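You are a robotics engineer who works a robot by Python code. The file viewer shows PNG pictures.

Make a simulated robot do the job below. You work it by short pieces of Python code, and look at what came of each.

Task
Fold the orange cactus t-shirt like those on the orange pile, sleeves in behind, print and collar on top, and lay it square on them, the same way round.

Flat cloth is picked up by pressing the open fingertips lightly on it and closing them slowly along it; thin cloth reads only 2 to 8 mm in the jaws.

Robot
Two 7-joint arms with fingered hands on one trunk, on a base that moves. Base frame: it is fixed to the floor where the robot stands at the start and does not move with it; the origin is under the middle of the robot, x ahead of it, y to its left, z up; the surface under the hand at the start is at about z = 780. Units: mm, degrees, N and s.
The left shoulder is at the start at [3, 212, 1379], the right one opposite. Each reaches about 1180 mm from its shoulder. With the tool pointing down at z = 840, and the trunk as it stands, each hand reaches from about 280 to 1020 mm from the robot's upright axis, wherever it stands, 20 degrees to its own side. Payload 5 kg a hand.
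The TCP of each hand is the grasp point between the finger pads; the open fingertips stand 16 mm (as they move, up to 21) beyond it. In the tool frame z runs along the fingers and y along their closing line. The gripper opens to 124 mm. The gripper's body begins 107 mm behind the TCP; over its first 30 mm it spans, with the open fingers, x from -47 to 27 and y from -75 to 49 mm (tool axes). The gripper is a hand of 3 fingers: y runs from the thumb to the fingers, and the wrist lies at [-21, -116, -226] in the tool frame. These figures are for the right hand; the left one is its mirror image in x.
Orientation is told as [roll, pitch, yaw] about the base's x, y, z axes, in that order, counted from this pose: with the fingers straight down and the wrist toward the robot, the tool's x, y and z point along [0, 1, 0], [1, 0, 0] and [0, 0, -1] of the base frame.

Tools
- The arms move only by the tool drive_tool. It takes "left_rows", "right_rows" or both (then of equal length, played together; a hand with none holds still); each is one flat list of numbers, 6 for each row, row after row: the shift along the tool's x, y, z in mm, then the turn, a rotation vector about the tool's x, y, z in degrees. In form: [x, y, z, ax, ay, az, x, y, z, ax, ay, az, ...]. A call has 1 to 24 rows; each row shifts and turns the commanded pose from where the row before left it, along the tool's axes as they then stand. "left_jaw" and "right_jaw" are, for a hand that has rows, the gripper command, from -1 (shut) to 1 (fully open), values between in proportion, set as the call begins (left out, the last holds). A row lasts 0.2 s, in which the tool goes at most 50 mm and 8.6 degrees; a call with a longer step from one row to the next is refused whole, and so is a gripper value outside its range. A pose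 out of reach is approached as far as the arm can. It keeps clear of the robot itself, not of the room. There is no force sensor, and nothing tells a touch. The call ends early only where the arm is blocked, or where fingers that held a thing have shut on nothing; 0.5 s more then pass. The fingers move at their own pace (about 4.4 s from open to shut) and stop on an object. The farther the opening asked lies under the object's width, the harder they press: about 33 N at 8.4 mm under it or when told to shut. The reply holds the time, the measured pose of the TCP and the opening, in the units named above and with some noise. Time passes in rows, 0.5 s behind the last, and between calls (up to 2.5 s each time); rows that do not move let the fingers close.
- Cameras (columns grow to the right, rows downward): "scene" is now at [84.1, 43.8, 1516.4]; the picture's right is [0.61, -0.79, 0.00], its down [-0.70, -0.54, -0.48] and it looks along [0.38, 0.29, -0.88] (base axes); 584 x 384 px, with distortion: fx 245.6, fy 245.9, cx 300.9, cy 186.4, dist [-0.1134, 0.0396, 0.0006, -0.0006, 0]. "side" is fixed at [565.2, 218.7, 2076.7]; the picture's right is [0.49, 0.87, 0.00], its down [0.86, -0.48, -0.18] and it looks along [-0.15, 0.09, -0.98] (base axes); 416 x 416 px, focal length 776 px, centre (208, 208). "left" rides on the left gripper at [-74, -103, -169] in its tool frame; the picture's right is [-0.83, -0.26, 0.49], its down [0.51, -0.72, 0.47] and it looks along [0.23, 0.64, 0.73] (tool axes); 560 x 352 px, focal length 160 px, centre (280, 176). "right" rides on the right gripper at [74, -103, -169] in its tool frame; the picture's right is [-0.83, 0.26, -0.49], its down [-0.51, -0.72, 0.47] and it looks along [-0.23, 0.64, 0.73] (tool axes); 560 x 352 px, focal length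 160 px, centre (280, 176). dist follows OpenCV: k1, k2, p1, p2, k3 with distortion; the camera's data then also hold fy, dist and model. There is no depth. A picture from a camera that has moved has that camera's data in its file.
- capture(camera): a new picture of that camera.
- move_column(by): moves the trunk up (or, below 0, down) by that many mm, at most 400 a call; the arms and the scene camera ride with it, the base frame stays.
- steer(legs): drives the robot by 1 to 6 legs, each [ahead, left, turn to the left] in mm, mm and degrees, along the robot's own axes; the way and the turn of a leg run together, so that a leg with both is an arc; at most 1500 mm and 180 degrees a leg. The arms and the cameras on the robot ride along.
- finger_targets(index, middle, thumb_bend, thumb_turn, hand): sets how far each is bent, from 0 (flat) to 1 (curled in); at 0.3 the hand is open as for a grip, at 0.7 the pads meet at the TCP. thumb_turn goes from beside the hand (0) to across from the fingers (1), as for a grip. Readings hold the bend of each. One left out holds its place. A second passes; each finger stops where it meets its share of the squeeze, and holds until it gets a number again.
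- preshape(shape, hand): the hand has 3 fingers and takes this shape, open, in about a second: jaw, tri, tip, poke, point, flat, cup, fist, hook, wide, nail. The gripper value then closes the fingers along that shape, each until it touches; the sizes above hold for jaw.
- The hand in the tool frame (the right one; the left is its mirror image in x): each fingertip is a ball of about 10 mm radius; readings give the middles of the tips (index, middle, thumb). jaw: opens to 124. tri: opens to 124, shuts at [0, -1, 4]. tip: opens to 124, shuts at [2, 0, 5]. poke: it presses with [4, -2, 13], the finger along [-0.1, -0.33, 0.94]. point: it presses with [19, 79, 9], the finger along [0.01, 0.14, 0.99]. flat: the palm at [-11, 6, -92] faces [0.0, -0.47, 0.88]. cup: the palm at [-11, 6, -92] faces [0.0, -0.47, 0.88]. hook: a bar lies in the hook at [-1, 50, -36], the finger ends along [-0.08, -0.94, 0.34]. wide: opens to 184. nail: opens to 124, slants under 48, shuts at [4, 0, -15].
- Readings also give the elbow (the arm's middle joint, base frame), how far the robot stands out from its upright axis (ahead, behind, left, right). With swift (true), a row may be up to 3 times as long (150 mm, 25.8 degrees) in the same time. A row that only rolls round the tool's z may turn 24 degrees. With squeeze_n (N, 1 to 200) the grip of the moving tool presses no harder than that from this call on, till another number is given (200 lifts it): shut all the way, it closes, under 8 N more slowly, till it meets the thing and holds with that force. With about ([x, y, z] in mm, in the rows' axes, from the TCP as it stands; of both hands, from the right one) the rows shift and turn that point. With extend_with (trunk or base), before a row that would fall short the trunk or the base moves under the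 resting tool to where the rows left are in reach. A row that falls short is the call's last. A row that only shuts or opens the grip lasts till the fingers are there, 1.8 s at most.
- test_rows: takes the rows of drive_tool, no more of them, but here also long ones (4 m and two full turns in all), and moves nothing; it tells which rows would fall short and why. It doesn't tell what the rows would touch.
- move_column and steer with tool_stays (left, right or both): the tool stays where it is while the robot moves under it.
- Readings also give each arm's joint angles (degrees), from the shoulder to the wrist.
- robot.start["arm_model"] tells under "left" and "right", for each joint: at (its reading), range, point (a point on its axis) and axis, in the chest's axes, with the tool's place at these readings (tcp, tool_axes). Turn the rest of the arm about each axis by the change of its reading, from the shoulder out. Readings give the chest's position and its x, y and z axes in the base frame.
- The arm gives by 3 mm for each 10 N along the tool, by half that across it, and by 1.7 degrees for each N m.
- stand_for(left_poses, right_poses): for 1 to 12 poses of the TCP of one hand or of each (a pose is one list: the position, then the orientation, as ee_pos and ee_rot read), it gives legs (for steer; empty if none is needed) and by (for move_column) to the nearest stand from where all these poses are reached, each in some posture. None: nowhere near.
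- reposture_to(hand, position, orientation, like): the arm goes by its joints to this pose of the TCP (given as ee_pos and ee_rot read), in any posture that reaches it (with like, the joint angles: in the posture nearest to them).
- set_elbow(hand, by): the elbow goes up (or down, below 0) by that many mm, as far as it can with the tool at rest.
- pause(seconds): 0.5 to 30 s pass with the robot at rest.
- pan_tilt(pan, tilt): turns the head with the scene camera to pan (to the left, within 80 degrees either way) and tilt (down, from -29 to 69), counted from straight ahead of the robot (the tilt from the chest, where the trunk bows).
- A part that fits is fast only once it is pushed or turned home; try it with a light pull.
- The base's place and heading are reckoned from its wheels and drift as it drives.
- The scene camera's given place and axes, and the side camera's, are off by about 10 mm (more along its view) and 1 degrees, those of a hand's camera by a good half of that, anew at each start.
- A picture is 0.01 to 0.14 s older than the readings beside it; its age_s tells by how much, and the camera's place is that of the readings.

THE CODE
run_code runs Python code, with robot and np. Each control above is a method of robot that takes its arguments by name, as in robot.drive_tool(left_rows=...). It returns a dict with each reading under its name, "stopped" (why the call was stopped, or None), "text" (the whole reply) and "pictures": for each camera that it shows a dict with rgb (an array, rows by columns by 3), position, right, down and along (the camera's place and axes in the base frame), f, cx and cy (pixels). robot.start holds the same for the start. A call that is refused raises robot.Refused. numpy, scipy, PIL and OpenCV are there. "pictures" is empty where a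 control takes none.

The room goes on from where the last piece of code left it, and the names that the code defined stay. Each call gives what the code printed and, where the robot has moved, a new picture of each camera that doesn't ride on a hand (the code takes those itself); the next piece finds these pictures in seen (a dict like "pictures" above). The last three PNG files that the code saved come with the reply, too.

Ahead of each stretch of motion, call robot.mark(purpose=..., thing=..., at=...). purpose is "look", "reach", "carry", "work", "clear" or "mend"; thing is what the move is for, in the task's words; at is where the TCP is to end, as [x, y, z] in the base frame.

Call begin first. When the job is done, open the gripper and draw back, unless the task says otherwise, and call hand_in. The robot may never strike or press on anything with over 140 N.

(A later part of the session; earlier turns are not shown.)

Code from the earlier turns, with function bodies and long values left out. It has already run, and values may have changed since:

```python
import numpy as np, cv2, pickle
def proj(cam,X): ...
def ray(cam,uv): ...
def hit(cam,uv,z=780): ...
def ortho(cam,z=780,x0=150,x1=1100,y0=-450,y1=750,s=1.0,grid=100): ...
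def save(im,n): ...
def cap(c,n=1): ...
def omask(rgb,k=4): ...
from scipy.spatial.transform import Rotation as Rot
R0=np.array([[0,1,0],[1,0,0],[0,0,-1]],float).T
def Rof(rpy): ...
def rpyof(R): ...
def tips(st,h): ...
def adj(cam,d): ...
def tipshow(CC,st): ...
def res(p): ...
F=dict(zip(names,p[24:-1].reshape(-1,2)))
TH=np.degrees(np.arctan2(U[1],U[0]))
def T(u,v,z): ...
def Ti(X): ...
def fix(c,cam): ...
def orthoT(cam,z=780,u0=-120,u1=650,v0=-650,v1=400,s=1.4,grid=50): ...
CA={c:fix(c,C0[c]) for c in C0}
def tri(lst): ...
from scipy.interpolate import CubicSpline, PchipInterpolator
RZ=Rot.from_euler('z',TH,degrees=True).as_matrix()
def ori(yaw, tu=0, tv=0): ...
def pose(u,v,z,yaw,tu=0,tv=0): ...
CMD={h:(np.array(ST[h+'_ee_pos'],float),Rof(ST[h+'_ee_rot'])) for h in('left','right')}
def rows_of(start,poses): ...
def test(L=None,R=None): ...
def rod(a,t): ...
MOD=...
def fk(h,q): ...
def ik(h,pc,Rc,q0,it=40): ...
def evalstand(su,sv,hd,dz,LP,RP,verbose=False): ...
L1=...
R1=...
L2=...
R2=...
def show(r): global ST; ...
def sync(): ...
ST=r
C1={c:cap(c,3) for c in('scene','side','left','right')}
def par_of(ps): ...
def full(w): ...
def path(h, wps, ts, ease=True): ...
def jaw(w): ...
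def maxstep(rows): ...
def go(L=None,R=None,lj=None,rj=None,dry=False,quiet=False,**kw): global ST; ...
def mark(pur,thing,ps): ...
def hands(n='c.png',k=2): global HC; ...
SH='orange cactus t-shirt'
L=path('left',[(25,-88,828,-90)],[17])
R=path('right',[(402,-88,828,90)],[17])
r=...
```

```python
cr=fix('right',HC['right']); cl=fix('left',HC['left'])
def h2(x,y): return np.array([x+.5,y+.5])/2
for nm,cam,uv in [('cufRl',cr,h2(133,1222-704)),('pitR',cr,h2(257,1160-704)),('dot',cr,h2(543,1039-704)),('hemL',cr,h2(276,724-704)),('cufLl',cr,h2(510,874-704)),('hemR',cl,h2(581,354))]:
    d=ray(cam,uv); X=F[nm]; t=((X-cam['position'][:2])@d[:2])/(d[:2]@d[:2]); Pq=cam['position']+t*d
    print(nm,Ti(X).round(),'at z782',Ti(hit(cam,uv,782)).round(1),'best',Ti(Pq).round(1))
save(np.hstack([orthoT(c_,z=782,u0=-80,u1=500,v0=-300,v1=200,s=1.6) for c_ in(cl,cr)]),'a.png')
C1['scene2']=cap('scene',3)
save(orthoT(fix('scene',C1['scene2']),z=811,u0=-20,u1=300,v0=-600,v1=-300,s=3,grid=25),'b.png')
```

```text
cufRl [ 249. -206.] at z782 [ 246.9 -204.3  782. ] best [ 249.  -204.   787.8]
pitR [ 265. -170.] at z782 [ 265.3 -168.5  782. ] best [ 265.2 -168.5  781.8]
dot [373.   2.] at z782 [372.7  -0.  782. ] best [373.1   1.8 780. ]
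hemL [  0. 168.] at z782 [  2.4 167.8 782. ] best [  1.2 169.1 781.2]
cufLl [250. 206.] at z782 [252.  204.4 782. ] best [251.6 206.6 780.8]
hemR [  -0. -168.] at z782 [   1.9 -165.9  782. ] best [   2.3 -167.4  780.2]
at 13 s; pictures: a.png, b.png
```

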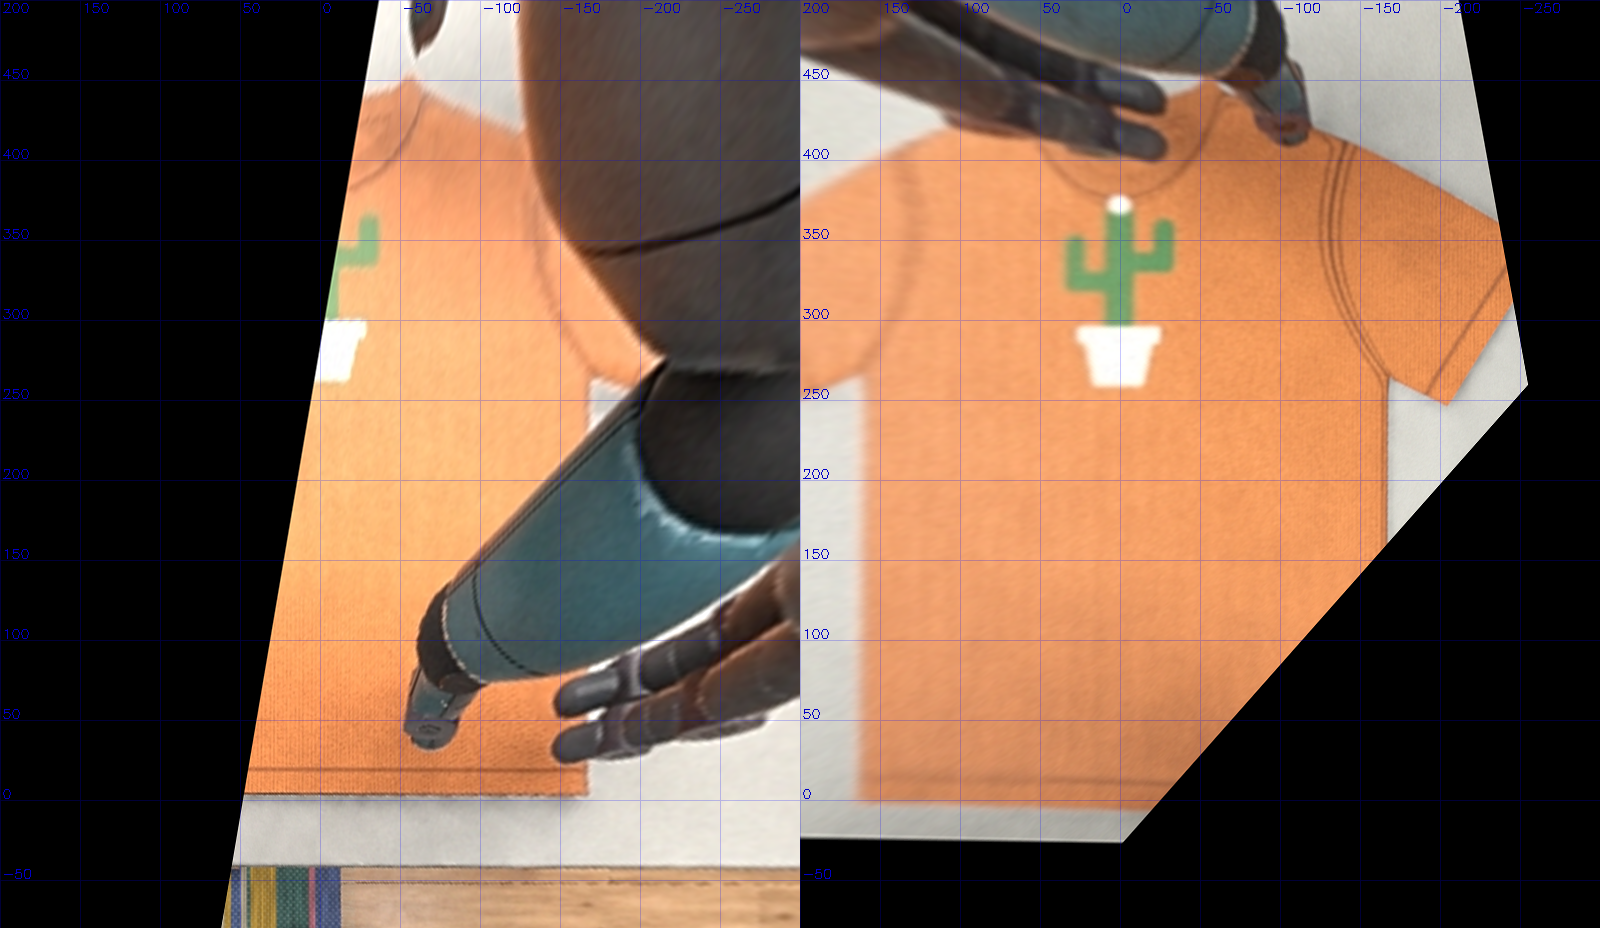

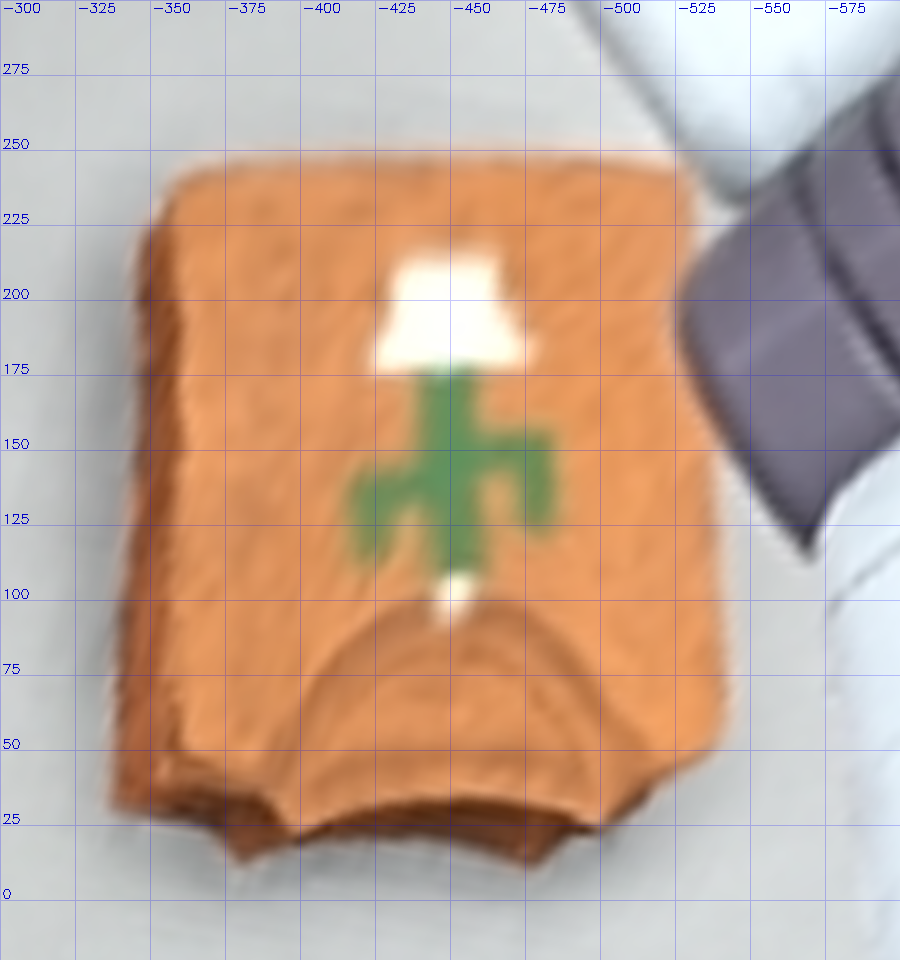

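```python
L=path('left',[(25,-88,803,-90),(25,-88,796,-90)],[3,6]); R=path('right',[(402,-88,803,90),(402,-88,796,90)],[3,6])
mark('reach',SH,L[-1]); r=go(L,R); hands()
for i in range(3):
    r=robot.capture(camera='side'); print({k:v for k,v in r.items() if 'ee_pos' in k or 'tips' in k})
```

```text
t 14.1 stopped None
left uvz [ 24.3 -88.3 797.3] cmd [ 25. -88. 796.] dRot [-0.1 -0.   0.2] w 50.0 bend [0.54, 0.54, 0.54, 1.0] 
   tips [[-8.4, 33.5, 4.2], [14.8, 35.2, 5.6], [0.4, -35.9, 4.3]] q [5.3, 21.5, -32.7, 120.9, 45.5, -81.7, -47.2]
right uvz [402.  -87.6 797.8] cmd [402. -88. 796.] dRot [ 0.1 -0.1 -0.2] w 50.0 bend [0.54, 0.54, 0.54, 1.0] 
   tips [[7.9, 35.8, 5.8], [-15.5, 35.2, 4.9], [-0.6, -35.3, 3.7]] q [55.1, 21.1, -58.3, 63.8, 83.4, -65.4, -65.2]
{}
{}
{}
at 14 s; pictures: scene, side, c.png
```

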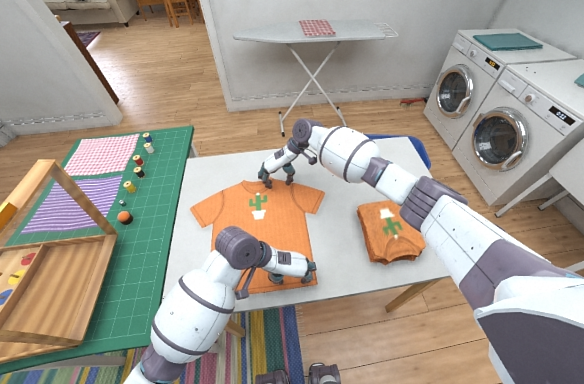

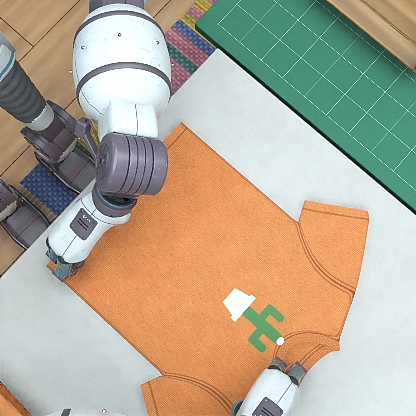

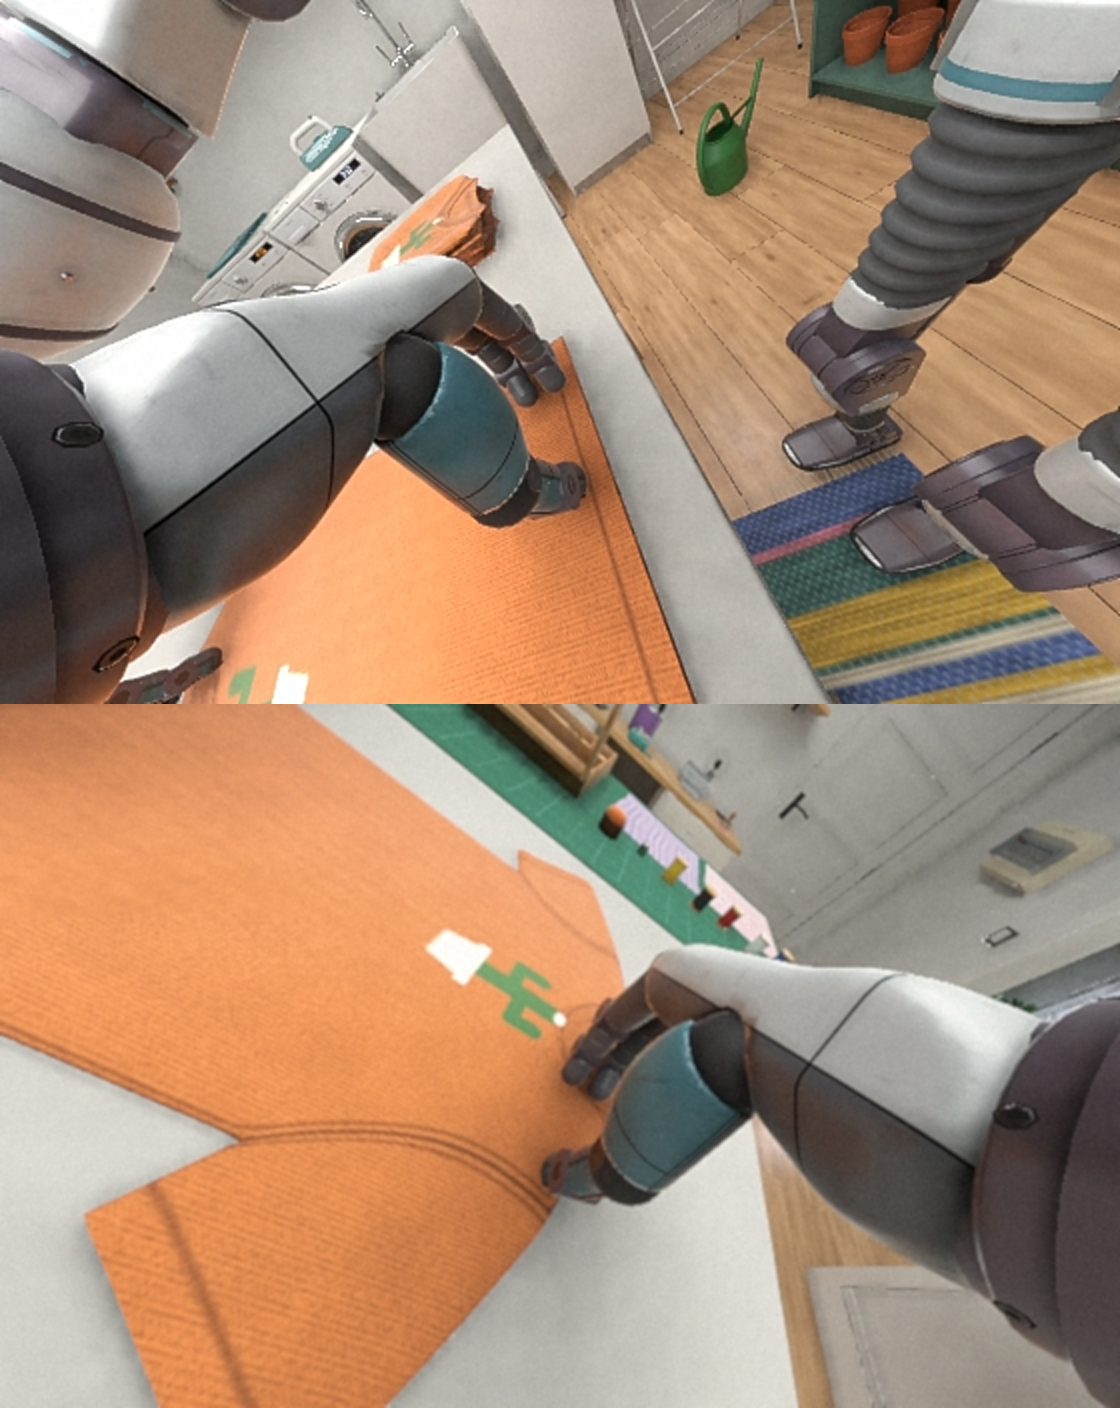

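```python
L=path('left',[(25,-88,793,-90)],[2]); R=path('right',[(402,-88,793,90)],[2])
mark('reach',SH,L[-1]); r=go(L,R)
```

```text
t 14.9 stopped None
left uvz [ 24.3 -88.6 796.8] cmd [ 25. -88. 793.] dRot [ 0.  -0.1  0.2] w 50.0 bend [0.54, 0.54, 0.54, 1.0] 
   tips [[-9.6, 34.6, 5.1], [14.6, 34.7, 6.0], [0.7, -36.2, 2.9]] q [5.3, 21.5, -32.9, 120.8, 45.4, -81.6, -47.2]
right uvz [402.  -87.1 797.5] cmd [402. -88. 793.] dRot [ 0.1 -0.1 -0.2] w 50.4 bend [0.54, 0.54, 0.54, 1.0] 
   tips [[8.3, 34.5, 4.9], [-15.5, 35.2, 4.9], [-0.6, -35.3, 3.7]] q [55.1, 20.9, -58.3, 63.5, 83.4, -65.4, -65.3]
at 15 s; pictures: scene, side
```

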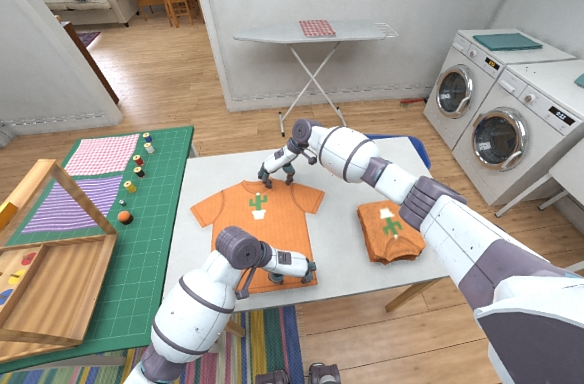

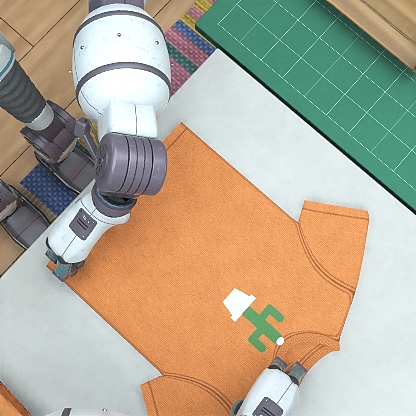

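```python
L=path('left',[(25,-88,794.5,-90),(25,-88,794.5,-90)],[1,11]); R=path('right',[(402,-88,795,90),(402,-88,795,90)],[1,11])
mark('work',SH,L[-1]); r=go(L,R,0,0); hands()
```

```text
t 17.7 stopped None
left uvz [ 24.4 -88.6 797.6] cmd [ 25.  -88.  794.5] dRot [-0.1 -0.1  0.1] w 0.0 bend [0.69, 0.71, 0.7, 1.0] 
   tips [[-9.6, 4.7, 5.5], [17.7, 1.8, 4.3], [1.2, -11.6, 4.3]] q [5.4, 21.5, -32.8, 120.9, 45.5, -81.7, -47.1]
right uvz [402.1 -87.5 798.1] cmd [402. -88. 795.] dRot [ 0.1 -0.1 -0.2] w 0.0 bend [0.7, 0.71, 0.7, 1.0] 
   tips [[8.3, 6.3, 5.6], [-16.4, 2.9, 3.9], [0.9, -13.0, 4.9]] q [55.2, 21.1, -58.2, 63.8, 83.4, -65.4, -65.2]
at 18 s; pictures: scene, side, c.png
```

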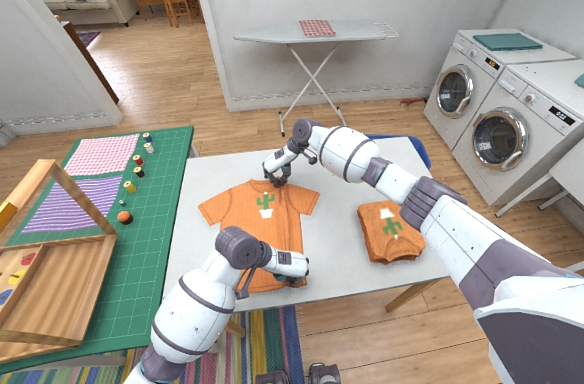

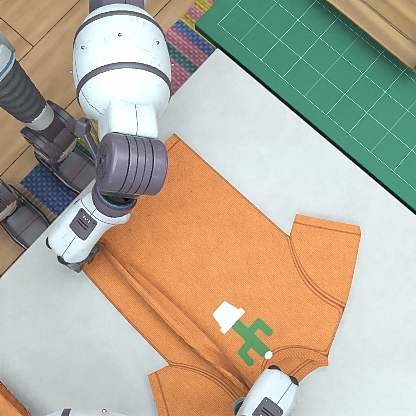

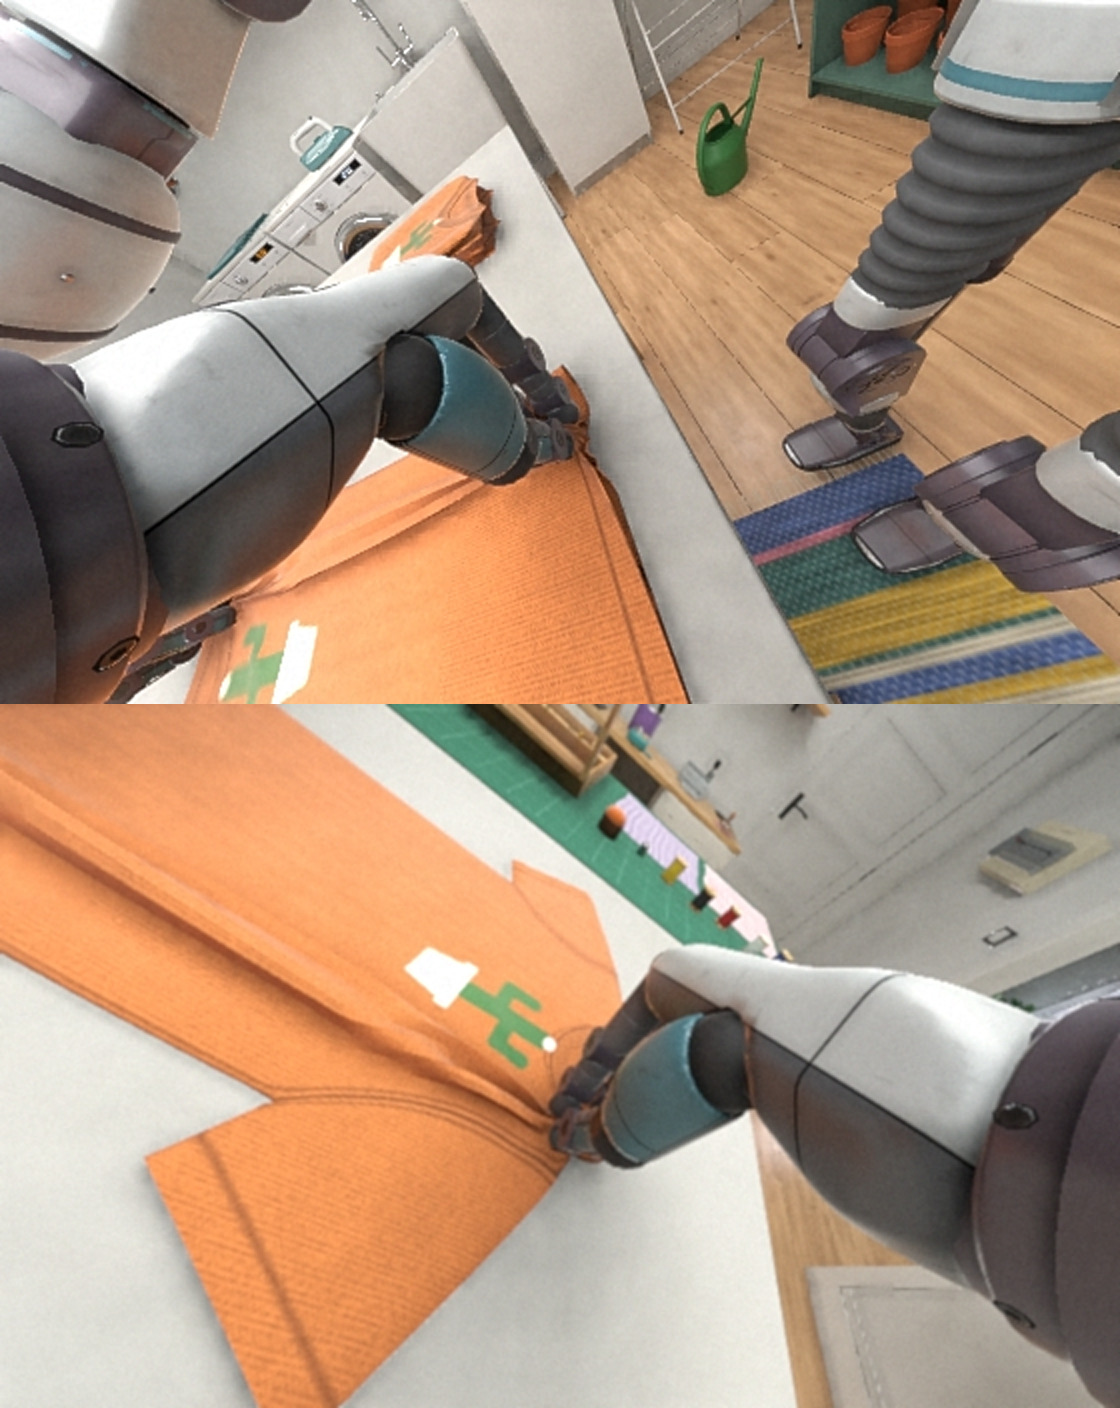

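```python
L=path('left',[(24,-110,930,-90)],[9]); R=path('right',[(403,-110,930,90)],[9])
mark('work',SH,L[-1]); r=go(L,R); hands()
```

```text
t 20.9 stopped None
left uvz [  23.7 -110.3  930.2] cmd [  24. -110.  930.] dRot [-0.2 -0.   0.2] w 0.0 bend [0.69, 0.71, 0.7, 1.0] 
   tips [[-9.6, 4.7, 5.5], [17.7, 1.8, 4.3], [1.5, -11.0, 4.4]] q [13.4, 17.5, -32.7, 132.0, 47.6, -96.4, -34.2]
right uvz [ 402.8 -110.   929.8] cmd [ 403. -110.  930.] dRot [ 0.1 -0.1 -0.2] w 0.0 bend [0.7, 0.72, 0.7, 1.0] 
   tips [[9.4, 5.4, 6.1], [-15.7, 1.4, 3.9], [1.2, -13.0, 4.4]] q [60.8, 27.4, -56.8, 76.2, 85.8, -72.4, -55.5]
at 21 s; pictures: scene, side, c.png
```

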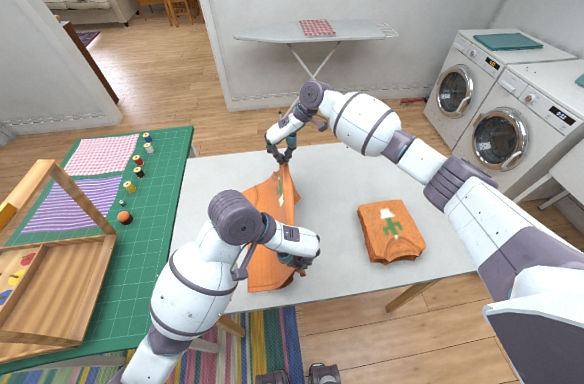

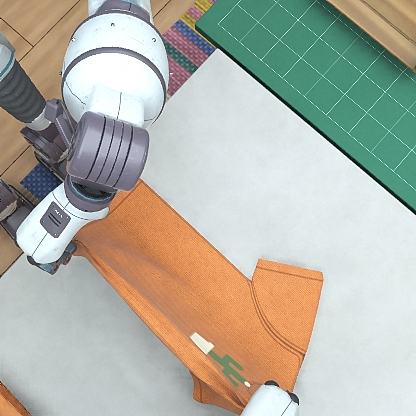

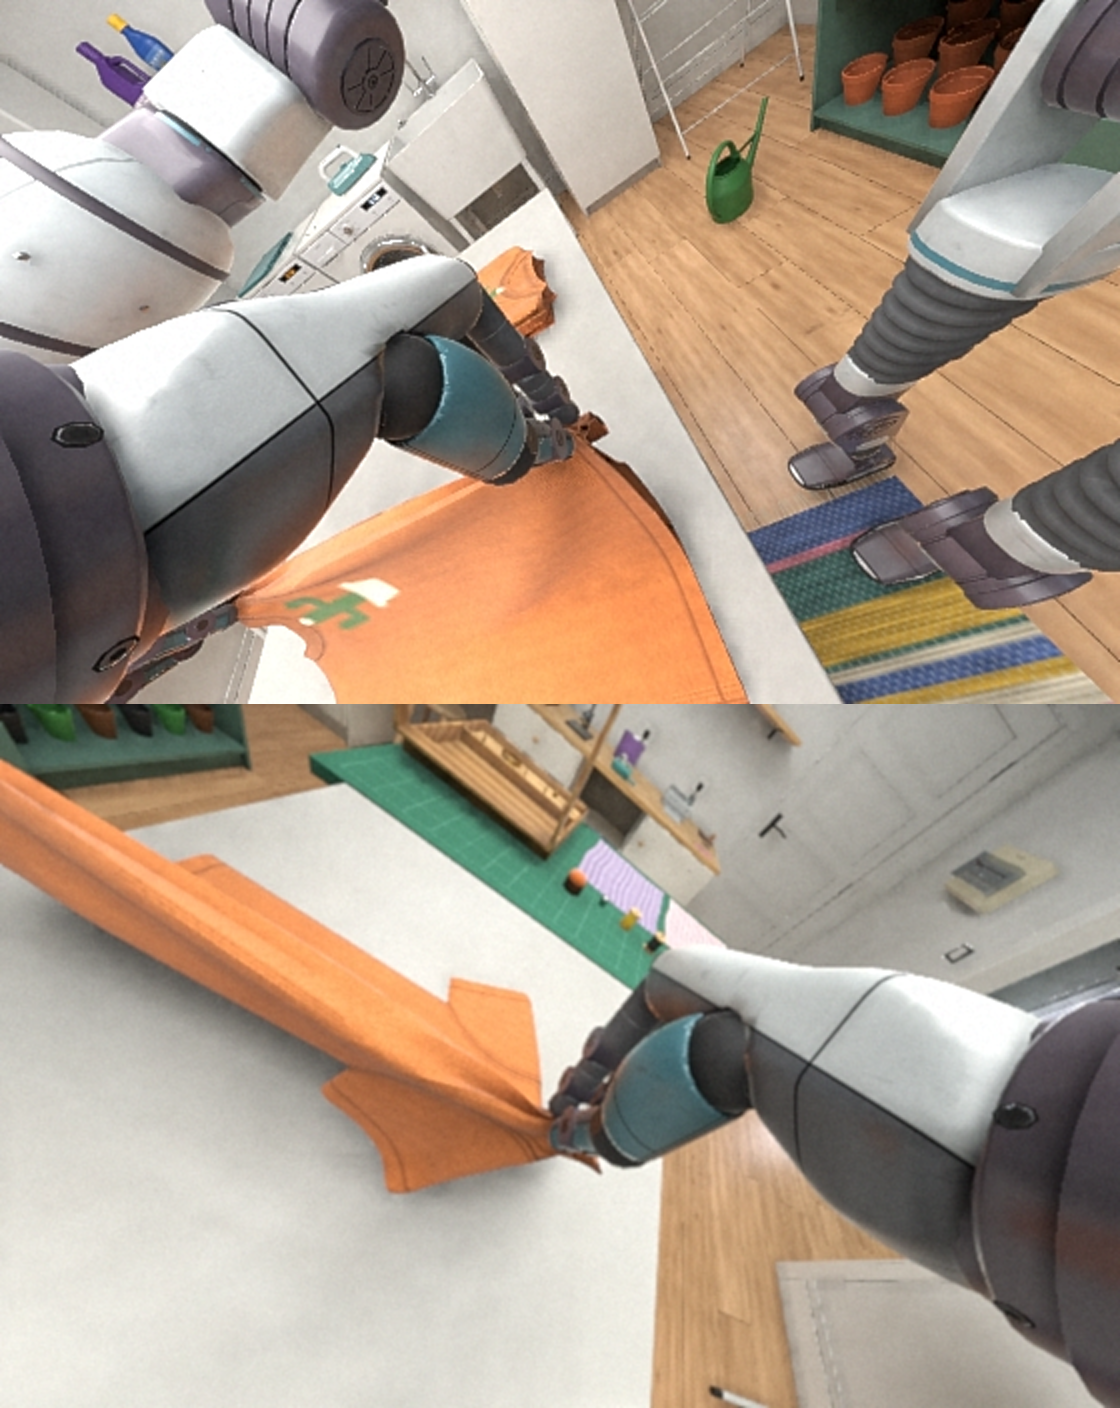

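```python
L=path('left',[(34,-170,1060,-90),(39,-245,1160,-90)],[7,15]); R=path('right',[(413,-170,1060,90),(418,-245,1160,90)],[7,15])
r=go(L,R,dry=True)
if 'short' not in r['text']:
    mark('work',SH,L[-1]); r=go(L,R); hands()
```

```text
{'left_rows': (np.float64(27.3), np.float64(0.0)), 'right_rows': (np.float64(27.3), np.float64(0.0))}
[('every row is in reach', '')]
t 24.9 stopped None
left uvz [  38.4 -244.8 1159.9] cmd [  39. -245. 1160.] dRot [-0.3 -0.   0.2] w 0.0 bend [0.69, 0.71, 0.7, 1.0] 
   tips [[-9.6, 4.7, 5.5], [17.7, 1.8, 4.3], [1.5, -11.0, 4.4]] q [60.9, 13.4, -56.3, 129.6, 67.2, -91.6, 7.8]
right uvz [ 417.4 -244.8 1160.1] cmd [ 418. -245. 1160.] dRot [ 0.3 -0.1 -0.2] w 0.0 bend [0.7, 0.72, 0.7, 1.0] 
   tips [[9.4, 5.4, 6.1], [-15.7, 1.4, 3.9], [1.2, -13.0, 4.4]] q [73.2, 37.4, -49.0, 79.8, 96.7, -89.3, -53.1]
at 26 s; pictures: scene, side, c.png
```

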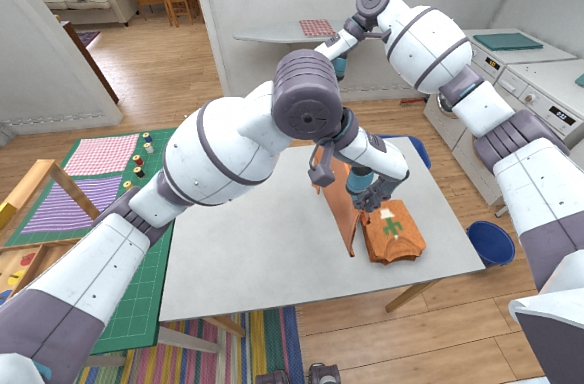

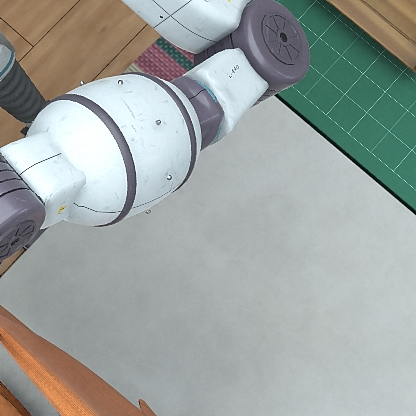

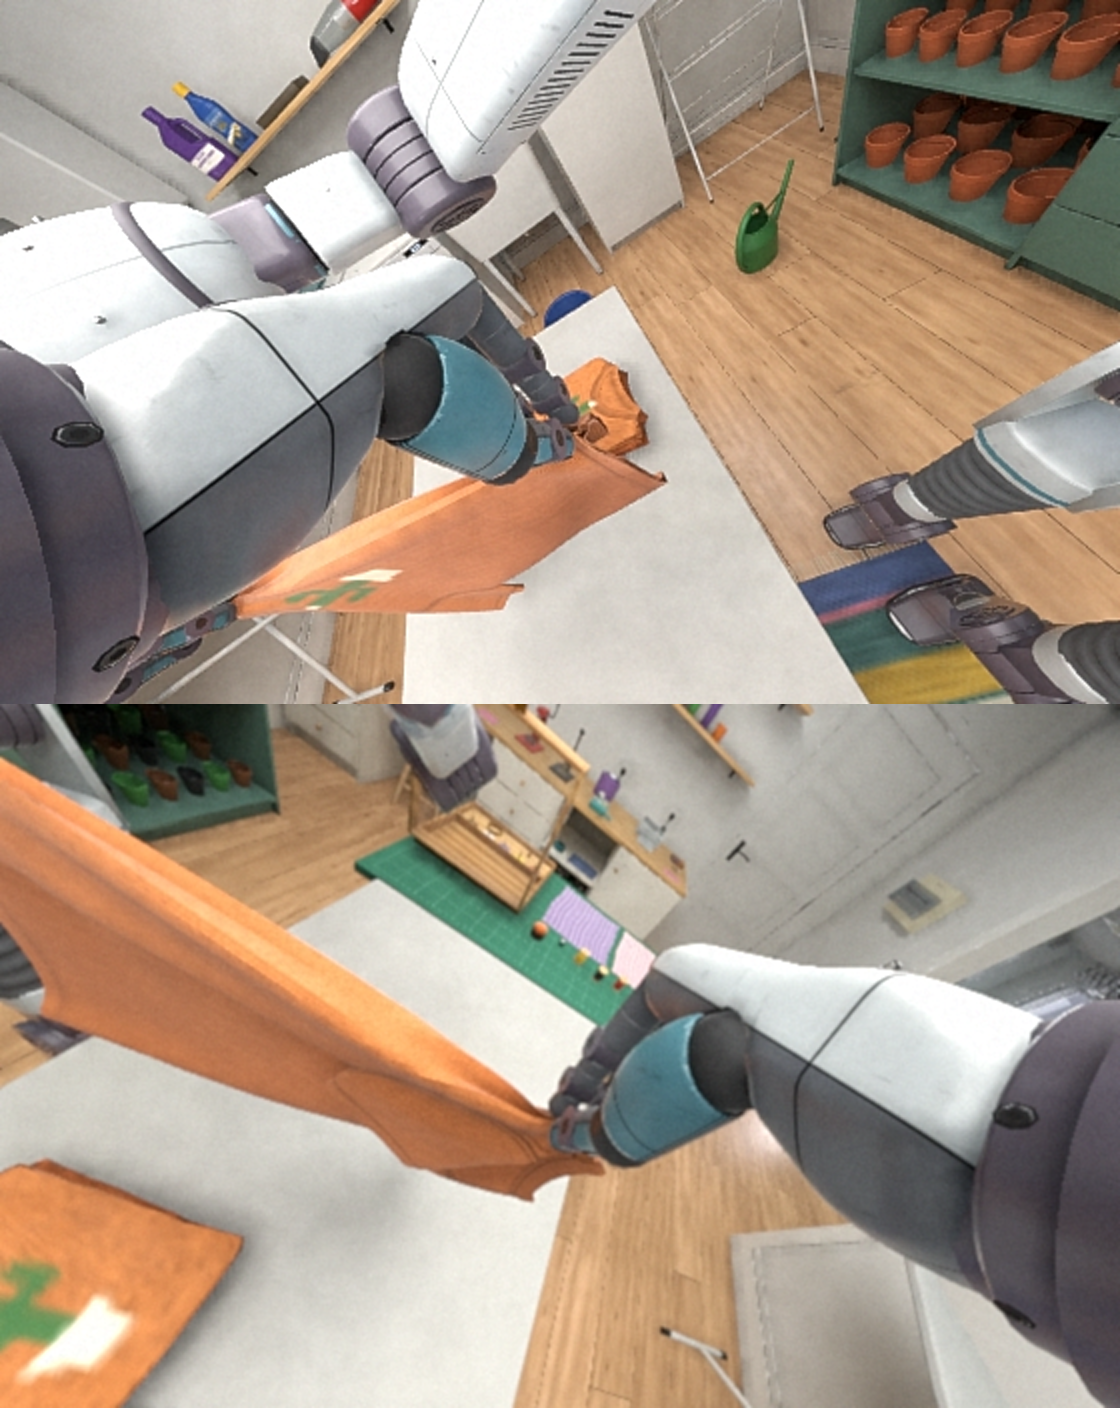

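```python
sc_=fix('scene',cap('scene',2)); cr=fix('right',HC['right']); cl=fix('left',HC['left'])
print('hem corner',Ti(tri([(sc_,(353,257)),(cl,h2(666,481)-.5),(cr,h2(43,1014-704)-.5)])).round())
print('sleeve tip',Ti(tri([(cl,h2(507,609)-.5),(cr,h2(533,1199-704)-.5)])).round())
s2=fix('scene',C1['scene2'])
print('box corners',[Ti(hit(s2,uv,820)).round() for uv in((115,237),(78,343))])
for z in(950,1000,1050): print('handle top',z,Ti(hit(s2,(45,163),z)).round(),Ti(hit(s2,(0,218),z)).round())
print('post foot',Ti(hit(s2,(108,232),820)).round())
save(cv2.resize(s2['rgb'][120:384,0:220],None,fx=4,fy=4,interpolation=cv2.INTER_CUBIC),'a.png')
L=path('left',[(39,-222,1122,-90),(39,-40,950,-90,0,-12),(39,112,812,-90,0,-30)],[3,12,22]); R=path('right',[(418,-222,1122,90),(418,-40,950,90,0,-12),(418,112,812,90,0,-30)],[3,12,22])
r=go(L,R,dry=True)
def elbows(h,PP):
    cp=np.array(ST['chest position']);cR=np.array(ST['chest axes']).T;q=np.array(ST[h+'_joint angles'])
    for i,(p_,R_) in enumerate(PP):
        q,err,mg,Ps=ik(h,cR.T@(p_-cp),cR.T@R_,q,8)
        if i%4==1 or i==len(PP)-1: print(h,i,q.round(),round(err,1),'elbow',Ti(cp+cR@Ps[3]).round(),'wrist',Ti(cp+cR@Ps[5]).round())
elbows('left',L);elbows('right',R)
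```

```text
hem corner [  20. -258.  918.]
sleeve tip [ 561. -188.  632.]
box corners [array([231., 496., 820.]), array([-81., 498., 820.])]
handle top 950 [500. 761. 950.] [268. 767. 950.]
handle top 1000 [ 440.  691. 1000.] [ 227.  696. 1000.]
handle top 1050 [ 381.  621. 1050.] [ 187.  626. 1050.]
post foot [254. 528. 820.]
{'left_rows': (np.float64(31.5), np.float64(2.4)), 'right_rows': (np.float64(31.5), np.float64(2.4))}
[('every row is in reach', '')]
left 1 [ 61.  17. -59. 130.  67. -88.   7.] 0.0 elbow [  81.  254. 1123.] wrist [  60. -117. 1364.]
left 5 [ 53.  29. -60. 134.  65. -80.  -1.] 0.0 elbow [  17.  345. 1091.] wrist [  60.  -49. 1290.]
left 9 [ 39.  46. -56. 135.  70. -62. -20.] 0.0 elbow [-102.  468. 1093.] wrist [  60.   68. 1192.]
left 13 [ 28.  59. -53. 129.  85. -46. -45.] 0.0 elbow [-188.  536. 1132.] wrist [  60.  171. 1100.]
left 17 [ 16.  63. -47. 117. 115. -42. -84.] 0.0 elbow [-247.  559. 1148.] wrist [  60.  276. 1000.]
left 21 [ 10.  62. -42. 109. 127. -47. -99.] 0.0 elbow [-268.  555. 1137.] wrist [ 60. 325. 949.]
right 1 [ 73.  37. -51.  80.  97. -87. -53.] 0.0 elbow [  64. -546. 1238.] wrist [ 439. -348. 1364.]
right 5 [ 70.  33. -55.  80.  91. -82. -52.] 0.0 elbow [  74. -514. 1209.] wrist [ 439. -280. 1298.]
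right 9 [ 69.  23. -62.  75.  82. -78. -47.] 0.0 elbow [  99. -442. 1186.] wrist [ 439. -161. 1226.]
right 13 [ 69.  13. -69.  66.  75. -76. -44.] 0.0 elbow [ 117. -356. 1173.] wrist [ 439.  -52. 1164.]
right 17 [ 70.  -1. -76.  47.  69. -74. -44.] 0.0 elbow [ 122. -233. 1174.] wrist [ 439.   66. 1098.]
right 21 [ 71. -12. -79.  30.  69. -72. -48.] 0.0 elbow [ 108. -144. 1186.] wrist [ 439.  125. 1065.]
at 26 s; pictures: scene, side, a.png
```

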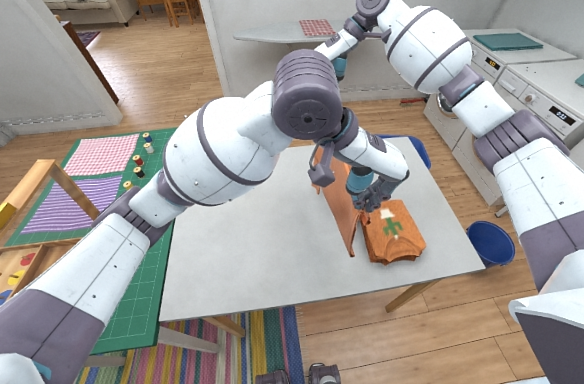

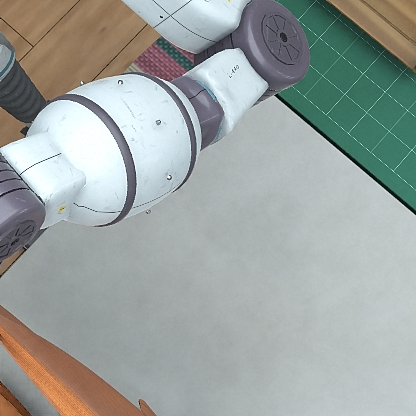

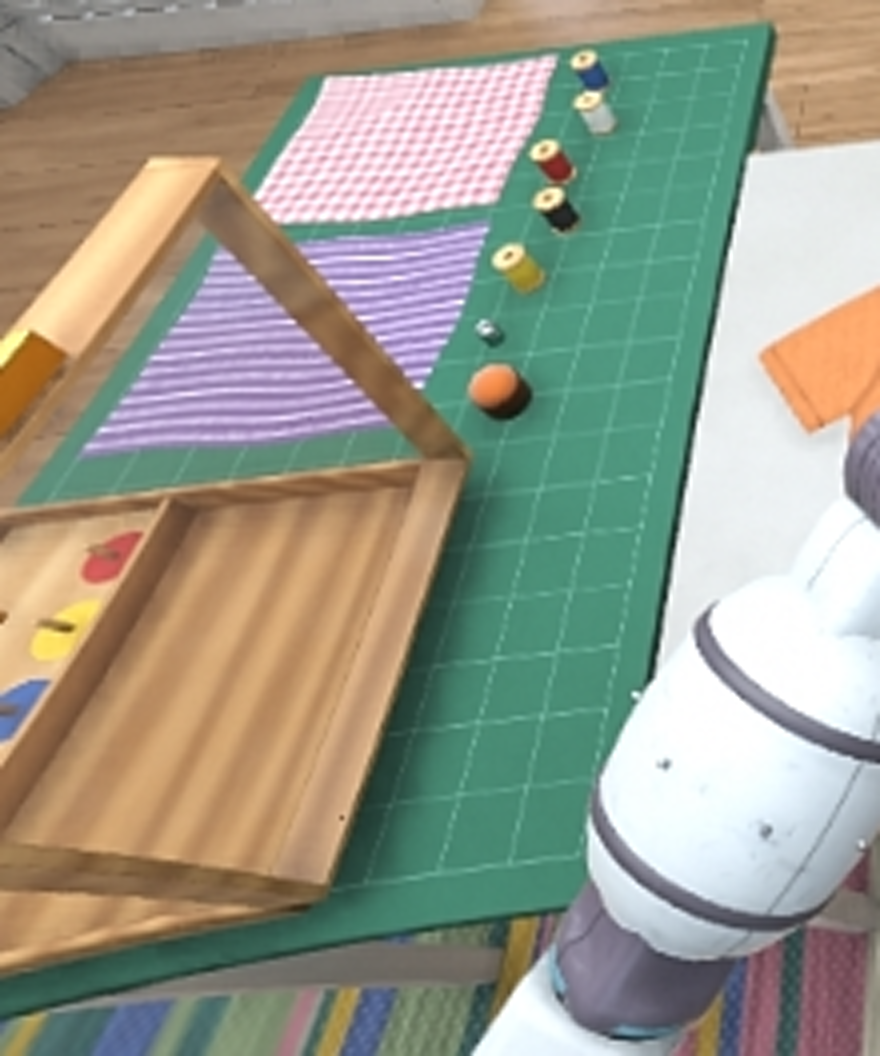

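```python
crr=fix('right',cap('right',4))
im=cv2.resize(crr['rgb'][0:125,170:330],None,fx=8,fy=8,interpolation=cv2.INTER_CUBIC)
for u_ in(-85,245):
    for z in range(780,1250,50):
        uv=(proj(crr,T(u_,515,z))-[170,0])*8; cv2.circle(im,tuple(int(x) for x in uv),3,(255,0,0),-1); cv2.putText(im,str(z),(int(uv[0])+5,int(uv[1])),0,.45,(255,0,0),1)
save(im,'a.png')
im=cv2.resize(s2['rgb'][120:384,0:220],None,fx=4,fy=4,interpolation=cv2.INTER_CUBIC)
for u_ in(-85,245):
    for z in range(780,1250,50):
        uv=(proj(s2,T(u_,515,z))-[0,120])*4; cv2.circle(im,tuple(int(x) for x in uv),3,(255,0,0),-1); cv2.putText(im,str(z),(int(uv[0])+5,int(uv[1])),0,.45,(255,0,0),1)
save(im,'b.png')
print(ST['left_elbow'],Ti(ST['left_elbow']))
```

```text
[259.0, 446.9, 1118.0] [  84.57205566  224.78996051 1118.        ]
at 26 s; pictures: a.png, b.png
```

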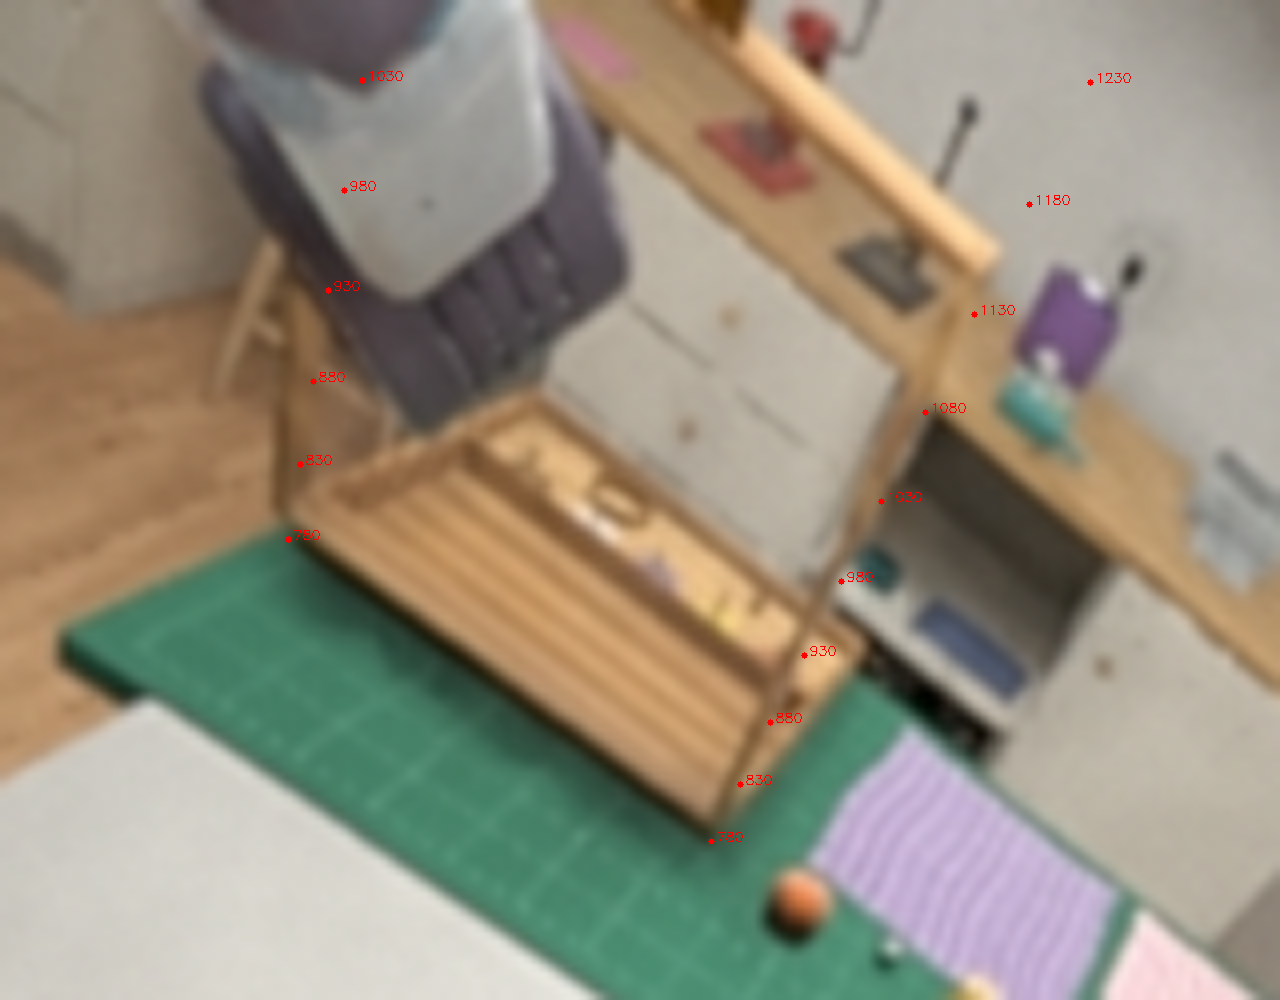

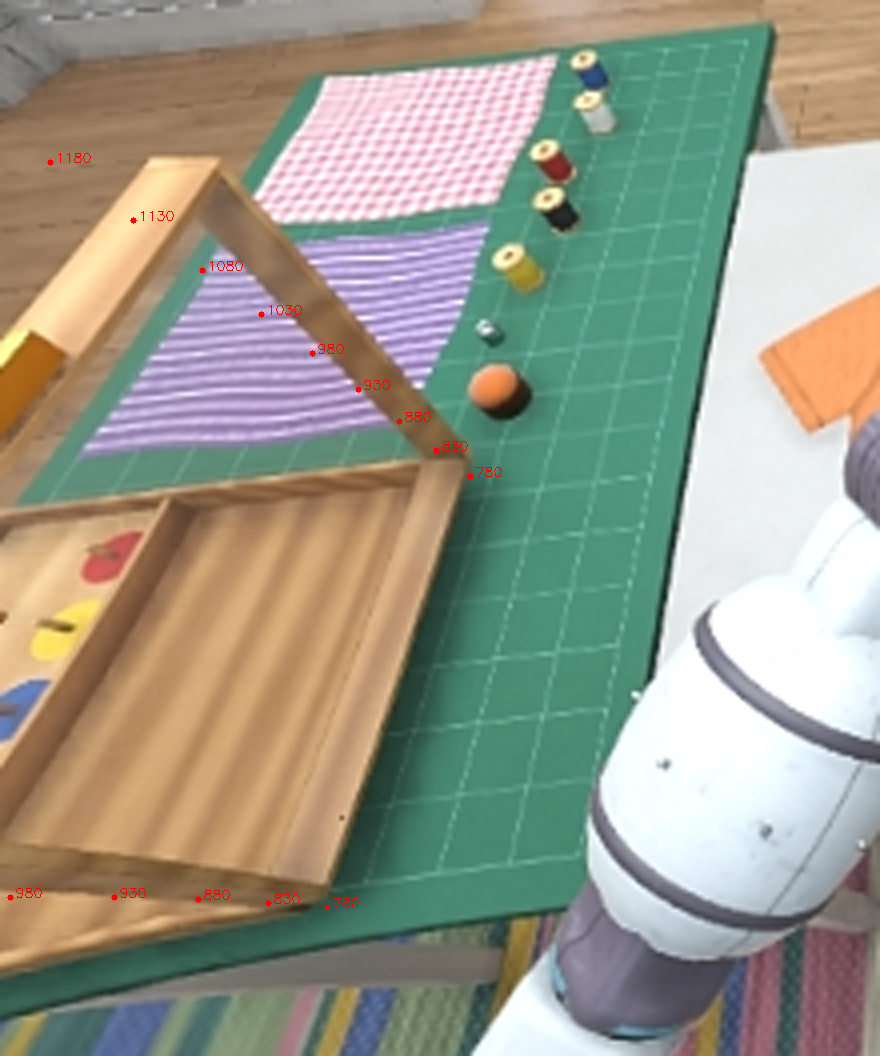

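```python
print('far top',Ti(tri([(s2,(218/4-.5,120+160/4-.5)),(crr,(170+998/8-.5,252/8-.5))])).round())
print('far foot',Ti(tri([(s2,(470/4-.5,120+460/4-.5)),(crr,(170+718/8-.5,822/8-.5))])).round())
print('near foot',Ti(tri([(s2,(328/4-.5,120+893/4-.5)),(crr,(170+280/8-.5,510/8-.5))])).round())
cp=np.array(ST['chest position']);cR=np.array(ST['chest axes']).T
def track(h,q,PP,W=np.ones(7)):
    q=np.array(q,float);out=[];lo,hi=MOD[h]['rng'].T
    for p1,R1 in PP:
        pc=cR.T@(p1-cp);Rc=cR.T@R1
        for k in range(6):
            p_,R_,Ps,As=fk(h,q)
            e=np.r_[(pc-p_)/300,Rot.from_matrix(Rc@R_.T).as_rotvec()]*(.5 if k<3 else 1)
            J=np.vstack([np.cross(As,p_-Ps).T/300,As.T])
            q=np.clip(q+np.degrees(W*(J.T@np.linalg.solve((J*W)@J.T+1e-4*np.eye(6),e))),lo,hi)
        Ps=fk(h,q)[2]; out.append((q.copy(),np.array([Ti(cp+cR@x) for x in Ps])))
    return out
def lin(a,b,n=12): return [pose(*(full(a)+(full(b)-full(a))*k/n)) for k in range(1,n+1)]
hist=[((270,279,1009.5,-18.35),[18.1,29.4,6.7,118.5,40.3,-92.2,-6.1]),((25,-88,828,-90),[6.8,21.6,-32.5,124.2,46.2,-84.8,-44.3]),((25,-88,797,-90),[5.4,21.5,-32.8,120.9,45.5,-81.7,-47.1]),((24,-110,930,-90),[13.4,17.5,-32.7,132.0,47.6,-96.4,-34.2]),((39,-245,1160,-90),[60.9,13.4,-56.3,129.6,67.2,-91.6,7.8])]
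for (a,qa),(b,qb) in zip(hist,hist[1:]):
    o=track('left',qa,lin(a,b))[-1]; print(o[0].round(),qb,o[1][3].round())
for q,Ps in track('left',ST['left_joint angles'],L)[1::2]: print(q.round(),'elbow',Ps[3].round(),'wrist',Ps[5].round())
```

```text
far top [ 249.  439. 1170.]
far foot [245. 500. 806.]
near foot [-82. 495. 808.]
[  7.  21. -32. 124.  46. -85. -45.] [6.8, 21.6, -32.5, 124.2, 46.2, -84.8, -44.3] [-280.  299.  926.]
[  6.  22. -33. 121.  46. -82. -47.] [5.4, 21.5, -32.8, 120.9, 45.5, -81.7, -47.1] [-288.  302.  926.]
[ 13.  17. -33. 132.  48. -97. -34.] [13.4, 17.5, -32.7, 132.0, 47.6, -96.4, -34.2] [-226.  268.  923.]
[  42.   -4.  -40.  129.   53. -115.   -6.] [60.9, 13.4, -56.3, 129.6, 67.2, -91.6, 7.8] [ -13.   87. 1006.]
[ 59.  16. -57. 130.  66. -90.   6.] elbow [  72.  243. 1106.] wrist [  60. -117. 1364.]
[ 55.  20. -57. 132.  65. -88.   3.] elbow [  48.  278. 1088.] wrist [  60.  -92. 1331.]
[ 50.  27. -56. 134.  64. -83.  -3.] elbow [   6.  332. 1071.] wrist [  60.  -49. 1290.]
[ 43.  36. -54. 135.  65. -75. -11.] elbow [ -53.  398. 1063.] wrist [  60.    8. 1241.]
[ 36.  44. -51. 135.  69. -66. -21.] elbow [-115.  457. 1072.] wrist [  60.   68. 1192.]
[ 29.  51. -49. 133.  75. -57. -32.] elbow [-164.  498. 1091.] wrist [  60.  120. 1147.]
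[ 24.  56. -47. 129.  84. -49. -46.] elbow [-203.  527. 1112.] wrist [  60.  171. 1100.]
[ 17.  60. -45. 123.  98. -44. -64.] elbow [-236.  545. 1128.] wrist [  60.  226. 1049.]
[ 11.  61. -40. 117. 111. -45. -81.] elbow [-263.  550. 1128.] wrist [  60.  276. 1000.]
[  7.  60. -37. 111. 120. -48. -93.] elbow [-280.  547. 1121.] wrist [ 60. 311. 964.]
[  6.  60. -36. 109. 122. -50. -96.] elbow [-285.  545. 1117.] wrist [ 60. 325. 949.]
at 26 s; pictures: none, as the robot has not moved
```

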